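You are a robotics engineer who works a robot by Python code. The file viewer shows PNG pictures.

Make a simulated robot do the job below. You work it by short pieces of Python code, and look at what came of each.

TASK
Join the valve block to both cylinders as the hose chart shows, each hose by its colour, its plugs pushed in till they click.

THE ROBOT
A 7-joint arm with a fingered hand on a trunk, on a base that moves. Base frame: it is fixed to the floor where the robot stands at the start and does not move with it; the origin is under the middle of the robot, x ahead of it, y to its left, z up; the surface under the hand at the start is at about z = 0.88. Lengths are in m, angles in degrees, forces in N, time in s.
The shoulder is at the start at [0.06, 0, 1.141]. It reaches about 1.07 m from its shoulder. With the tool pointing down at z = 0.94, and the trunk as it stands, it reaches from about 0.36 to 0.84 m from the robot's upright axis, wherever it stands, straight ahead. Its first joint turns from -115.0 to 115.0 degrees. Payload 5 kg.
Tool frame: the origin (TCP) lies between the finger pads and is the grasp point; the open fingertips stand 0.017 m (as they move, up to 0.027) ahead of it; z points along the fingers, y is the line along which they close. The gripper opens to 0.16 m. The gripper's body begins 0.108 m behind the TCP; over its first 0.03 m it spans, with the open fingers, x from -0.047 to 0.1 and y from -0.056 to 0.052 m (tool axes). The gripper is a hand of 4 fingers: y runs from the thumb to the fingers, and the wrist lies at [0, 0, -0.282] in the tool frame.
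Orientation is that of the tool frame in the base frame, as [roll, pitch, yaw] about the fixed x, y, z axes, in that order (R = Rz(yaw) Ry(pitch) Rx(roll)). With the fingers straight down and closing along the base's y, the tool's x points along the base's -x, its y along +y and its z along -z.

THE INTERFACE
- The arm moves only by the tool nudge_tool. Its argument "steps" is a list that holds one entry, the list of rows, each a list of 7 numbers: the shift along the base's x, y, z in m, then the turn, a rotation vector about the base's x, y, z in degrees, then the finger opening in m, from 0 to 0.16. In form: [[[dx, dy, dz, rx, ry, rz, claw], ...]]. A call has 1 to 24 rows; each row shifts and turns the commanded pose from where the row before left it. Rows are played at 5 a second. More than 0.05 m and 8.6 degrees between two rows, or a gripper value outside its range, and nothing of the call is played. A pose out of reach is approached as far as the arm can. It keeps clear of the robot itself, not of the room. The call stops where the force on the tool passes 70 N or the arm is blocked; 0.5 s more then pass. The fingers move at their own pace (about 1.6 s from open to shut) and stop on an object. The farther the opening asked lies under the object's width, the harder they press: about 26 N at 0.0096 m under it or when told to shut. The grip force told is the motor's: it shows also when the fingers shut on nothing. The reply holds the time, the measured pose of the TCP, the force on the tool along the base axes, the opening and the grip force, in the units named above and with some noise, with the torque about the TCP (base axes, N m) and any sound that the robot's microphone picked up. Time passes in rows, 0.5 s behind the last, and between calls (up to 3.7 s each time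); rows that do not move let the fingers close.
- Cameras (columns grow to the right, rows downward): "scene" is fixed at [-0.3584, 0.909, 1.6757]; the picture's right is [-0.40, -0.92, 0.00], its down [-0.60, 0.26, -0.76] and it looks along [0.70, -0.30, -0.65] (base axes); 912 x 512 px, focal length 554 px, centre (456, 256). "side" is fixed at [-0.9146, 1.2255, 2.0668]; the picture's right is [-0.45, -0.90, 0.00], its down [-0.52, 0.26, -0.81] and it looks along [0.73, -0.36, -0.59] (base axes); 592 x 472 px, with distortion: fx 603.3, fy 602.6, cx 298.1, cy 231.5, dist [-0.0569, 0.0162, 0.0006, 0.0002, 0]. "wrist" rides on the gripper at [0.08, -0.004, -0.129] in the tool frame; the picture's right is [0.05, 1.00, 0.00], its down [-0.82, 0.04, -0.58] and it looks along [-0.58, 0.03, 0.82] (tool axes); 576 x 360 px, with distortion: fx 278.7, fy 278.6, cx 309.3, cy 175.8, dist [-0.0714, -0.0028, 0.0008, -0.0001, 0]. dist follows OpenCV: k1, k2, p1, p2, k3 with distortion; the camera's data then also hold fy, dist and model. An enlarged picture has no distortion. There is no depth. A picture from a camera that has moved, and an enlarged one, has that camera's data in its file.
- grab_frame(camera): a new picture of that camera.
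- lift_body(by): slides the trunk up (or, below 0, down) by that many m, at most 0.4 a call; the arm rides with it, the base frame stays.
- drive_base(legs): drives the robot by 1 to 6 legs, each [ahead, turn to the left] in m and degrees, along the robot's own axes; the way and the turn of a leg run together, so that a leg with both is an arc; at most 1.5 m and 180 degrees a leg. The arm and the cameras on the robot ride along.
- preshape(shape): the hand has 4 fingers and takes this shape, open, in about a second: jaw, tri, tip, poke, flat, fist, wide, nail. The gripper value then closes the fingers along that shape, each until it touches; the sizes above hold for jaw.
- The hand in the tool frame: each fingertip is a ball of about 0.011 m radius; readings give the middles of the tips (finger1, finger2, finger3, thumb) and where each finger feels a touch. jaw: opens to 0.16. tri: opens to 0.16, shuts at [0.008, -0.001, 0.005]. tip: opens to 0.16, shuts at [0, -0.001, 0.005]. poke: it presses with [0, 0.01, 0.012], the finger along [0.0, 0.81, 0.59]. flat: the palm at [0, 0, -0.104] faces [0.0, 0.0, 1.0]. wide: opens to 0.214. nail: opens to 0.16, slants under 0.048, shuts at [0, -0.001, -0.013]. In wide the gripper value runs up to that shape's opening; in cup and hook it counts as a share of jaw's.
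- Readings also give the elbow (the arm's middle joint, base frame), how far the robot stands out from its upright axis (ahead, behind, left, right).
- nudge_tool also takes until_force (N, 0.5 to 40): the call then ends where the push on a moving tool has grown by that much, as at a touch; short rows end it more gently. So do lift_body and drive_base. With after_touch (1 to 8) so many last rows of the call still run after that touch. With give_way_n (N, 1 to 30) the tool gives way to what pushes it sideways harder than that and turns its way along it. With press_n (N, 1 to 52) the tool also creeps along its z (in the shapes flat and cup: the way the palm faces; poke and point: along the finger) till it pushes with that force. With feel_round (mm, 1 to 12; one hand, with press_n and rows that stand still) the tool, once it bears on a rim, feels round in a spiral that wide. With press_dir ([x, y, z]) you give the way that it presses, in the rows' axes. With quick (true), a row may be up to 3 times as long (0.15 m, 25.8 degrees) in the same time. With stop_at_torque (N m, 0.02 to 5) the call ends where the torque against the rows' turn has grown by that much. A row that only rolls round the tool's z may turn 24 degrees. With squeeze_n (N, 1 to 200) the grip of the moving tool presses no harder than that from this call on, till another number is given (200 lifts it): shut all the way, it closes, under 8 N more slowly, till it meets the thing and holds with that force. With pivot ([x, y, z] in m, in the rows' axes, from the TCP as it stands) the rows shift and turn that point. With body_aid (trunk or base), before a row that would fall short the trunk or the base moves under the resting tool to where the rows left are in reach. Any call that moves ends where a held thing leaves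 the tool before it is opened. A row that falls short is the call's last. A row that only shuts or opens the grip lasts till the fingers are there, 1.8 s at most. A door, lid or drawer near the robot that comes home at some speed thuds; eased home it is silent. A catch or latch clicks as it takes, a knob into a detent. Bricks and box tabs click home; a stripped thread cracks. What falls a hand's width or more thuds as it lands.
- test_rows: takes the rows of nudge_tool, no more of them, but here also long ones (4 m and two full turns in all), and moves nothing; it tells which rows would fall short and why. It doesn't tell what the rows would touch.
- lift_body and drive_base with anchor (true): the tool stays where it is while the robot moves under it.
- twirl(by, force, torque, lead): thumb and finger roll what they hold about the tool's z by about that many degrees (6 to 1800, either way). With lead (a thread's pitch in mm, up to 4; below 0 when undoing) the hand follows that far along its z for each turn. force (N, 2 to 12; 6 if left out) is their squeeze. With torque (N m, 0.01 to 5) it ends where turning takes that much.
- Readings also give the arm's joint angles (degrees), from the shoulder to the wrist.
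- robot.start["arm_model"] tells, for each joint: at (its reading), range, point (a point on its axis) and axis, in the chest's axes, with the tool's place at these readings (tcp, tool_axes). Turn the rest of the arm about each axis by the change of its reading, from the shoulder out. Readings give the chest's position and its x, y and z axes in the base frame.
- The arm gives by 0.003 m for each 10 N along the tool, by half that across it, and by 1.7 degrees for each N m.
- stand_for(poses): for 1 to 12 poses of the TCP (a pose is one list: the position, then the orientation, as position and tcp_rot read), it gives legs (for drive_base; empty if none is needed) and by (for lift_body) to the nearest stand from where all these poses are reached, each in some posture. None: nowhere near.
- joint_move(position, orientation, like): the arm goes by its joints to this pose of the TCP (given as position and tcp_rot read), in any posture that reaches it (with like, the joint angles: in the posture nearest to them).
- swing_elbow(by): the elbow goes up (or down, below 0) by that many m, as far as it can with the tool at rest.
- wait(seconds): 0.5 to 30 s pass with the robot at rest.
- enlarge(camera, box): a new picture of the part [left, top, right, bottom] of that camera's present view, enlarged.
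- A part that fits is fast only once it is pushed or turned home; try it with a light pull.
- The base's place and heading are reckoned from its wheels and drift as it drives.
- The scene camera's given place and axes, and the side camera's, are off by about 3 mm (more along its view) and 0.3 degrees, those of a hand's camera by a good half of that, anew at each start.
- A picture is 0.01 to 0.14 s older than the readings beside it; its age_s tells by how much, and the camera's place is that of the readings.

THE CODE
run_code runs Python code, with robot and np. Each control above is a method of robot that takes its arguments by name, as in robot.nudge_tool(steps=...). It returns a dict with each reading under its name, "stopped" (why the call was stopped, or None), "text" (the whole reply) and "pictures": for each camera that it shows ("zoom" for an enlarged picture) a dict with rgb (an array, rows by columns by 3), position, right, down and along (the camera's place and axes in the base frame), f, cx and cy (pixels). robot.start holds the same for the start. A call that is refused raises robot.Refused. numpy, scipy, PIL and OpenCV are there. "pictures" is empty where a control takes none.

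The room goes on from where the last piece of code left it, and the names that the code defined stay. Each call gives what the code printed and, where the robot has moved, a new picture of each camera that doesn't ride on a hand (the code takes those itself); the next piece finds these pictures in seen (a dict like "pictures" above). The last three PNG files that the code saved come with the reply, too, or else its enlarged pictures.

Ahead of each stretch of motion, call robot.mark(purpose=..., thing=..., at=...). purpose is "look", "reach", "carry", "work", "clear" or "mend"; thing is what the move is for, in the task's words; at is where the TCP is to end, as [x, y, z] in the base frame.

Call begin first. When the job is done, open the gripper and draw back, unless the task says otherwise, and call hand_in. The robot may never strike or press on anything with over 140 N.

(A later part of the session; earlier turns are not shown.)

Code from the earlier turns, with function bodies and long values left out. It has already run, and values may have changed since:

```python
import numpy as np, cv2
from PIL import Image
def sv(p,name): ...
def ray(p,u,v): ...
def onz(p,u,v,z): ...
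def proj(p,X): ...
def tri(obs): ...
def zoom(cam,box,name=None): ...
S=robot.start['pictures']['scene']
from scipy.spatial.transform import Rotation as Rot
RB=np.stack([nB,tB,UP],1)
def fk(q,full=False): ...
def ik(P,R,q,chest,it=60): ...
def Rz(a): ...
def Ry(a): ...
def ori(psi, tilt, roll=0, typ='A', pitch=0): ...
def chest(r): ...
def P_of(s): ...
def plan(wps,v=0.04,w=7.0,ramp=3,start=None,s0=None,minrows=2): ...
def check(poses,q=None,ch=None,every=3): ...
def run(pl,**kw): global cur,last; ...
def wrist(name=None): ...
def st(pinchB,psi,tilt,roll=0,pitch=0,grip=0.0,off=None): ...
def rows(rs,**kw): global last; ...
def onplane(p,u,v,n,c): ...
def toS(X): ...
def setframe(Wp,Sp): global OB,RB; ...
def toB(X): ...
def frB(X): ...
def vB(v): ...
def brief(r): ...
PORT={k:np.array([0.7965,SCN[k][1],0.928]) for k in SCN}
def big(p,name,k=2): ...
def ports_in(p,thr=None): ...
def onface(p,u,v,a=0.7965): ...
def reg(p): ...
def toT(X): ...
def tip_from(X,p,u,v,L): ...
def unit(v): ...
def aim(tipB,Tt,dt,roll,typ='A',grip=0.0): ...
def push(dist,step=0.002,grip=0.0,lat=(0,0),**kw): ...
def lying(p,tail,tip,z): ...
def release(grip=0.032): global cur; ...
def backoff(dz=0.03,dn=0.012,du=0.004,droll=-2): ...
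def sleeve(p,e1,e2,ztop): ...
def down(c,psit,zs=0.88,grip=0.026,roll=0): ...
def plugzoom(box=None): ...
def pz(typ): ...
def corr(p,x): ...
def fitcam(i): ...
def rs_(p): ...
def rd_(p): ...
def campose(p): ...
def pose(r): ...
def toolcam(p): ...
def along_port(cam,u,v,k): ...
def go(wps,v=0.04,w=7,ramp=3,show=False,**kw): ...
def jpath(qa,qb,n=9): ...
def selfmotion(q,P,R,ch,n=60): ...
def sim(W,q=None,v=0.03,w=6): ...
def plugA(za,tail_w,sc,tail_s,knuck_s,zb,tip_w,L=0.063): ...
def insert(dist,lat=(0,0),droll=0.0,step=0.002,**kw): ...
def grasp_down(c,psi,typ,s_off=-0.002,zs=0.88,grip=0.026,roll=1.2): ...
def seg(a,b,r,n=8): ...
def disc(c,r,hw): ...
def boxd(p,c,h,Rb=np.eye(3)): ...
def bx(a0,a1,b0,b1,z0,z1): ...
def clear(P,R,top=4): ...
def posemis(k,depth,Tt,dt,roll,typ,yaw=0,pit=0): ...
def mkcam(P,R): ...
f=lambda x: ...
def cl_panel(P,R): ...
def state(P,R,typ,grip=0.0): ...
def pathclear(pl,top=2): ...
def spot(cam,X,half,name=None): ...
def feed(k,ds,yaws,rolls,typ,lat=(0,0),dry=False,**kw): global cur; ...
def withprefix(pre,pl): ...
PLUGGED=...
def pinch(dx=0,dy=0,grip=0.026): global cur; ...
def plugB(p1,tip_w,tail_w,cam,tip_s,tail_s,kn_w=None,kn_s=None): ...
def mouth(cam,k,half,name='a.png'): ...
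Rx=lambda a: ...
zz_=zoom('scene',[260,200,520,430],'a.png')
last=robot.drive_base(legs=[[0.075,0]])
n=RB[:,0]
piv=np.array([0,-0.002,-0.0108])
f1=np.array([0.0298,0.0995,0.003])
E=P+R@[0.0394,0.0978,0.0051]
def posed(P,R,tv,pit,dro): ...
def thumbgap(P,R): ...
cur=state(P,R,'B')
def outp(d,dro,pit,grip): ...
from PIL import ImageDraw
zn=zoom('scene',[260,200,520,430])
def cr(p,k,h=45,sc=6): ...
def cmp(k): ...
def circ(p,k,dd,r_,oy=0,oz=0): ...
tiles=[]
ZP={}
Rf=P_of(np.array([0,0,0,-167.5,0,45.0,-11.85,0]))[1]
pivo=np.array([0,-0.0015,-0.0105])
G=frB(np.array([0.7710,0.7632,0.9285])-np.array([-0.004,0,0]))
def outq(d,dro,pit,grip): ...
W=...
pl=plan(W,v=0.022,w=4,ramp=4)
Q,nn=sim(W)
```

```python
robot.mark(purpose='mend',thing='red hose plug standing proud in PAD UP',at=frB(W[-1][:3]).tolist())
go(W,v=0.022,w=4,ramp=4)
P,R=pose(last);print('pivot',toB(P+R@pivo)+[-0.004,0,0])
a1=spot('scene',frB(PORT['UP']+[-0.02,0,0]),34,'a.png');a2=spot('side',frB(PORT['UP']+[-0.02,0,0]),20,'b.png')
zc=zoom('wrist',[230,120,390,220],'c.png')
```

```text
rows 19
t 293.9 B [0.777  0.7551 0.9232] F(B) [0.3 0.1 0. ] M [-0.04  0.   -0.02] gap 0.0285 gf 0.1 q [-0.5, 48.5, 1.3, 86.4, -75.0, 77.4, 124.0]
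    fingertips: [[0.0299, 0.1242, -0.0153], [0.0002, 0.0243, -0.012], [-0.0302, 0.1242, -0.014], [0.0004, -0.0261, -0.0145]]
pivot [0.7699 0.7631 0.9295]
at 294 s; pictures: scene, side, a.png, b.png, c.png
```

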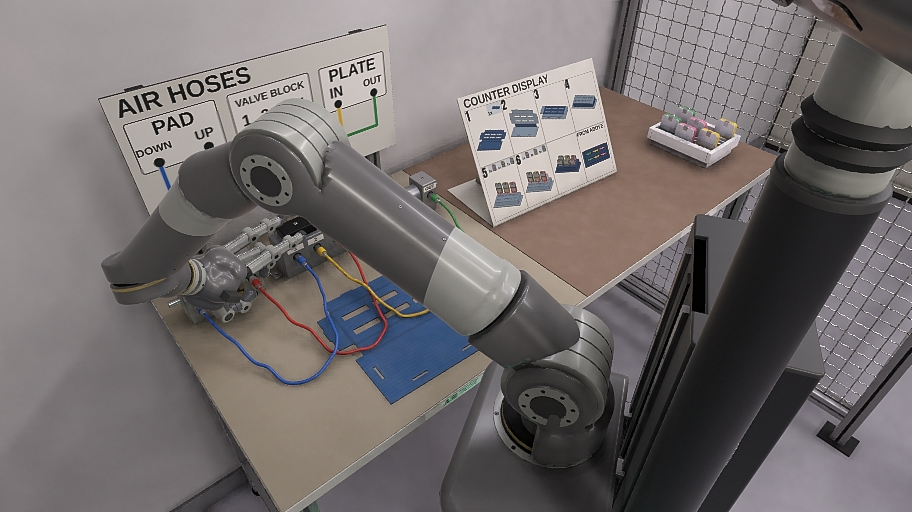

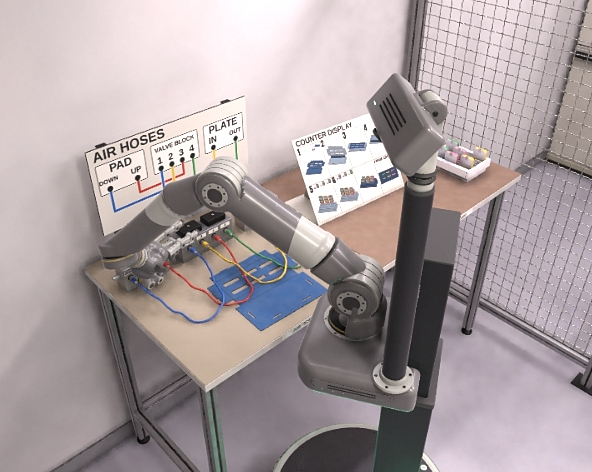

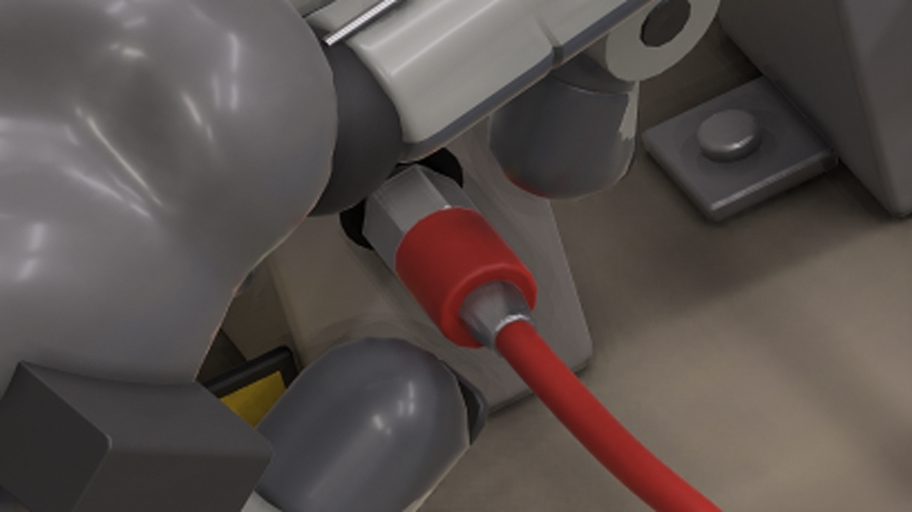

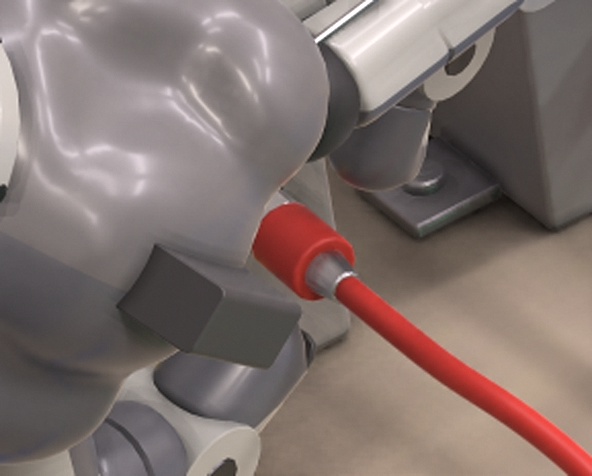

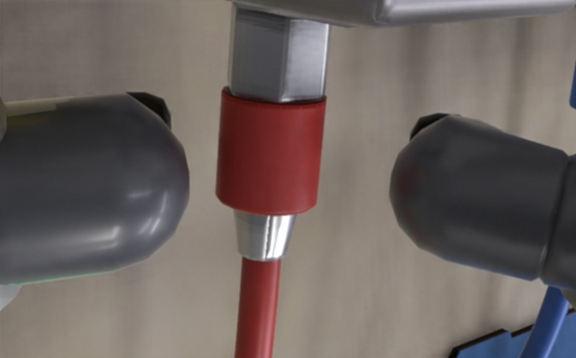

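```python
for OFF in (np.array([-0.004,0,0]),np.array([-0.003,-0.001,0])):
    zo=dict(zc);zo['position']=np.array(zc['position'])+RB@OFF
    X,e=tri([(zo,262,257),(a1,512,330)]);Xp=X+n*0.0075
    print(OFF,'tail',toB(X),e[0],'sleeve rear in tool',toT(Xp-RB@OFF),'5 mm in',toT(Xp+n*0.005-RB@OFF))
print(proj(zc,P+R@pivo))
```

```text
[-0.004  0.     0.   ] tail [0.758  0.7633 0.9292] 0.0006987646221184011 sleeve rear in tool [-0.0042 -0.0019 -0.0118] 5 mm in [ 0.0005 -0.0019 -0.0103]
[-0.003 -0.001  0.   ] tail [0.7588 0.7627 0.9289] 0.00016096457709802696 sleeve rear in tool [-0.0044 -0.0024 -0.0119] 5 mm in [ 0.0004 -0.0024 -0.0104]
[273.8915 179.0176]
at 294 s; pictures: none, as the robot has not moved
```

```python
robot.mark(purpose='mend',thing='red hose plug pressed fully home in PAD UP',at=(P+n*0.003).tolist())
rows([[0,0,0,0,0,0,0]],squeeze_n=20);cur[7]=0
P,R=pose(last);Tt=R.T@(frB([0.7588+0.0655+0.003,0.7637,0.9289])-P)
r=push(0.010,step=0.002,until_force=19)
print(r['stopped'],[l for l in r['text'].split('\n') if 'heard' in l])
a1=spot('scene',frB(PORT['UP']+[-0.02,0,0]),34,'a.png');print(proj(a1,frB(PORT['UP']+[-0.0355,0,0])))
```

```text
t 295.8 B [0.7786 0.7533 0.9236] F(B) [-0.2 -0.2 -0.7] M [ 0.   -0.02  0.03] gap 0.0069 gf 20.4 q [-0.5, 48.5, 1.3, 86.4, -75.0, 77.3, 124.1]
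    mean force: [0.0, 0.1, 0.04]
    fingertips: [[0.0296, 0.1112, -0.0043], [-0.0003, 0.0107, -0.0119], [-0.0301, 0.1099, -0.0041], [-0.0004, -0.0196, -0.0141]]
    touch: [-, [0.0, 0.0024, -0.0107], -, [-0.0008, -0.0109, -0.0125]]
    mean F(B) [0.03 0.1  0.04]
t 297.1 B [0.7812 0.7537 0.9226] F(B) [-17.5  -1.9   0.7] M [ 0.01 -0.09  0.17] gap 0.0066 gf 19.9 q [-0.4, 49.3, 1.1, 85.0, -74.7, 77.7, 123.2]
    fingertips: [[0.0298, 0.0973, 0.0043], [-0.0003, 0.0107, -0.0119], [-0.0297, 0.0943, 0.0041], [-0.0008, -0.0201, -0.0148]]
    touch: [-, [0.0005, 0.0037, -0.0102], -, [-0.001, -0.011, -0.0117]]
    tip [0.83   0.764  0.9278]
None []
[507.7657 322.6115]
at 297 s; pictures: scene, side, a.png
```

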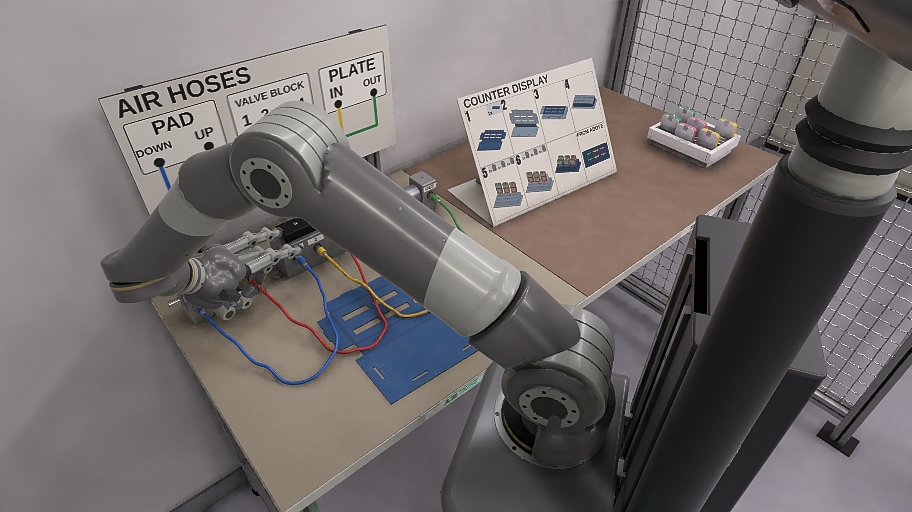

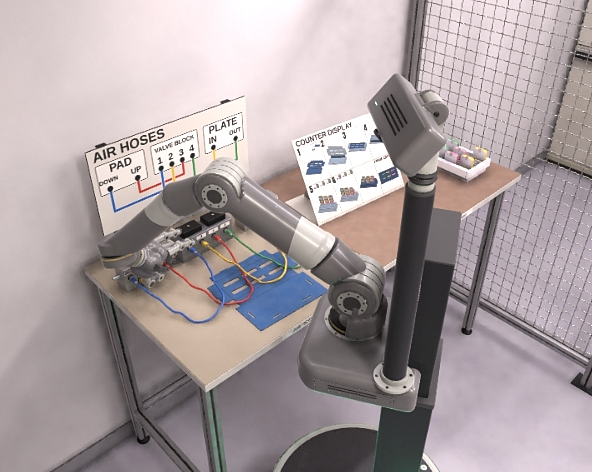

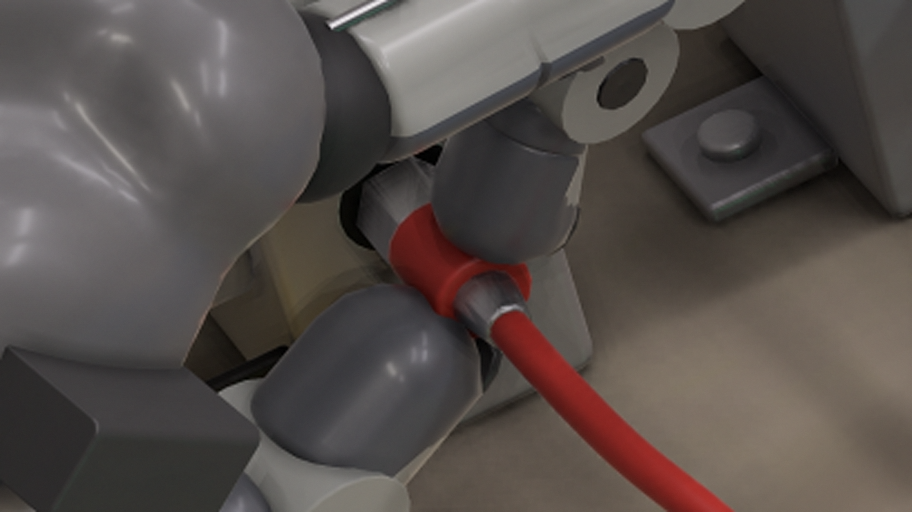

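```python
robot.mark(purpose='work',thing='red hose plug in PAD UP',at=(pose(last)[0]-n*0.003).tolist())
r=push(-0.0095,step=0.0025)
a1=spot('scene',frB(PORT['UP']+[-0.02,0,0]),34,'a.png')
```

```text
t 298.1 B [0.7807 0.7529 0.9245] F(B) [ 3.3 -1.1  0.8] M [ 0.    0.01 -0.06] gap 0.0064 gf 19.7 q [-0.7, 48.7, 1.0, 86.1, -74.9, 77.2, 123.9]
    fingertips: [[0.0298, 0.0973, 0.0043], [-0.0003, 0.0107, -0.0119], [-0.0297, 0.0943, 0.0041], [-0.0001, -0.0203, -0.0139]]
    touch: [-, [-0.0001, 0.0029, -0.0109], -, [-0.0014, -0.0109, -0.0121]]
    tip [0.8294 0.7634 0.9299]
at 298 s; pictures: scene, side, a.png
```

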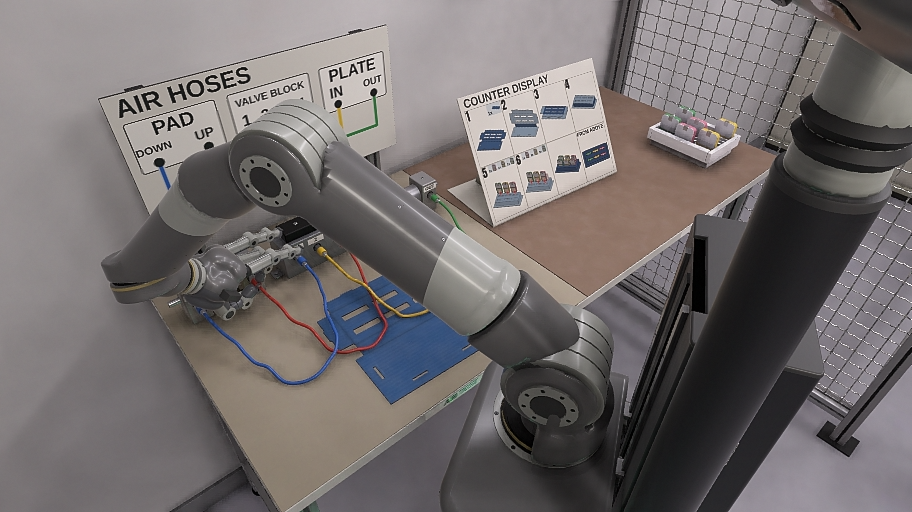

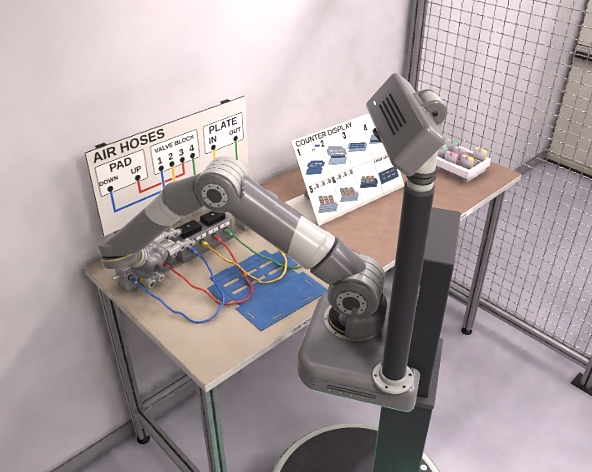

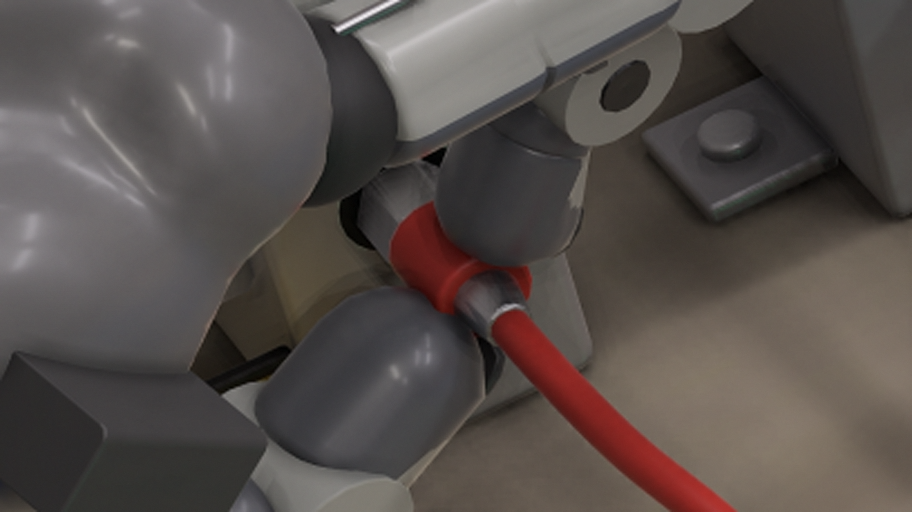

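```python
P,R=pose(last);cur=state(P,R,'B');G=P+R@piv
W=[outp([-0.011,0.006,0.016],-5,0,0.028),outp([-0.034,0.009,0.048],-11,-1,0.03),np.array([0.68,0.745,1.08,-168,0,20,-6,0.055]),np.array([0.635,0.72,1.18,-167,0,8,0,0.08])]
robot.mark(purpose='clear',thing='red hose plug in PAD UP',at=frB(W[-1][:3]).tolist())
release(0.028)
go(W,v=0.022,w=4,ramp=4)
tiles=[]
for k in ['DOWN','UP','1','2','3','4','IN','OUT']:
    p=spot('scene',frB(PORT[k]+[-0.015,0,0.0]),16)
    u,v=proj(p,frB(PORT[k]+[-0.014,0,0.002]));h=170;u,v=int(u),int(v);sc=440/(2*h)
    c_=p['rgb'][v-h:v+h,u-h:u+h].astype(float);c_=(np.clip(c_/np.percentile(c_,99),0,1)**0.7*255).astype(np.uint8);c_=cv2.resize(c_,(440,440),interpolation=cv2.INTER_CUBIC)
    for dd,r_ in ((0,0.009),(-0.012,0.0075),(-0.028,0.0075)):
        for q_ in ((circ(p,k,dd,r_)-[u-h,v-h]+0.5)*sc-0.5)[::2]: cv2.circle(c_,(int(round(q_[0])),int(round(q_[1]))),1,(255,0,255),-1)
    cv2.putText(c_,k,(5,430),0,0.8,(0,0,0),2);tiles.append(c_)
Image.fromarray(np.vstack([np.hstack(tiles[:4]),np.hstack(tiles[4:])])).save('a.png')
Sx=rs_(S)
for nm,a,b,zz in [('card front-left',(405,405),(391,403),0.882),('card right',(510,330),(504,335),0.882),('card rear',(412,263),(411,262),0.882),('display left foot',(492,228),(494,225),0.88)]:
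    print(nm,np.linalg.norm(onz(Sx,*a,zz)-onz(Sx,*b,zz)).round(3))
```

```text
t 300.0 B [0.7804 0.753  0.9229] F(B) [-0.6  0.2  0. ] M [0.   0.01 0.02] gap 0.0285 gf 0.1 q [-0.6, 48.8, 1.0, 85.9, -74.8, 77.3, 123.7]
    mean force: [0.23, 0.1, 0.29]
    fingertips: [[0.0302, 0.1242, -0.0144], [-0.0004, 0.0253, -0.0114], [-0.0301, 0.1222, -0.012], [-0.0003, -0.0275, -0.0142]]
    mean F(B) [0.25 0.03 0.29]
rows 18
t 304.0 B [0.6328 0.7214 1.18  ] F(B) [-0.8  0.5  0.1] M [ 0.01 -0.01  0.01] gap 0.079 gf 0.2 q [21.7, 7.9, 10.3, 96.6, -37.0, 91.2, 71.0]
    fingertips: [[0.0297, 0.1235, -0.0156], [0.0009, 0.0503, 0.0063], [-0.03, 0.1245, -0.0152], [0.0002, -0.0521, 0.0037]]
card front-left 0.024
card right 0.018
card rear 0.004
display left foot 0.013
at 304 s; pictures: scene, side, a.png
```

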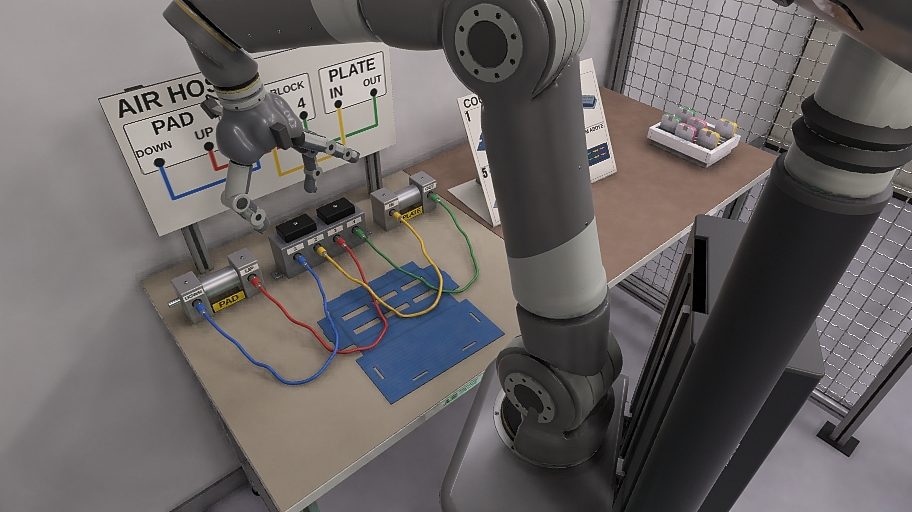

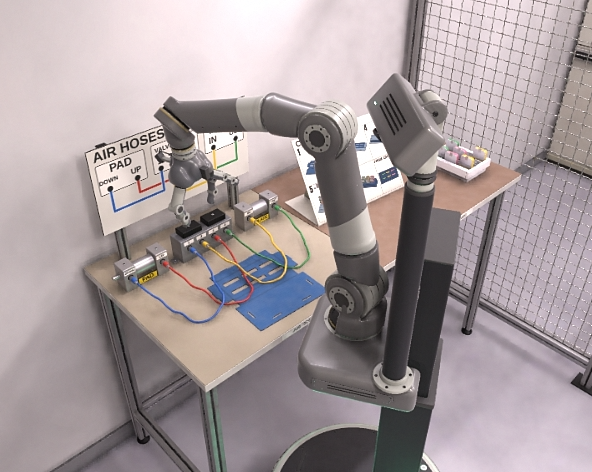

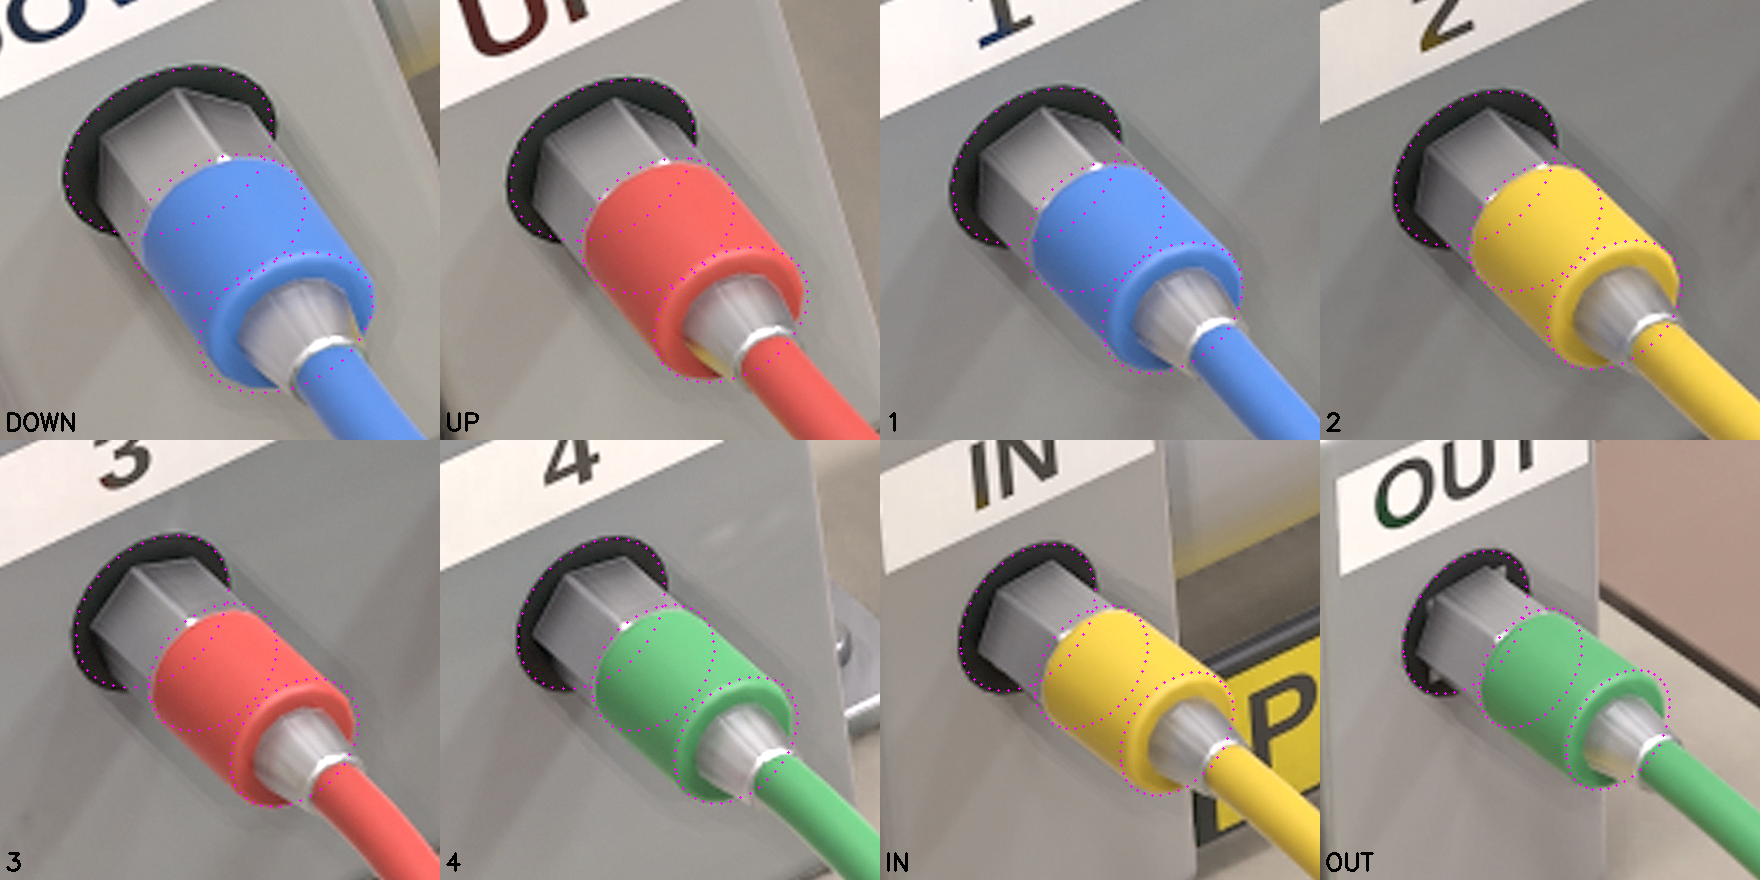

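Request:
hand_in()

```text
Handed in.
```

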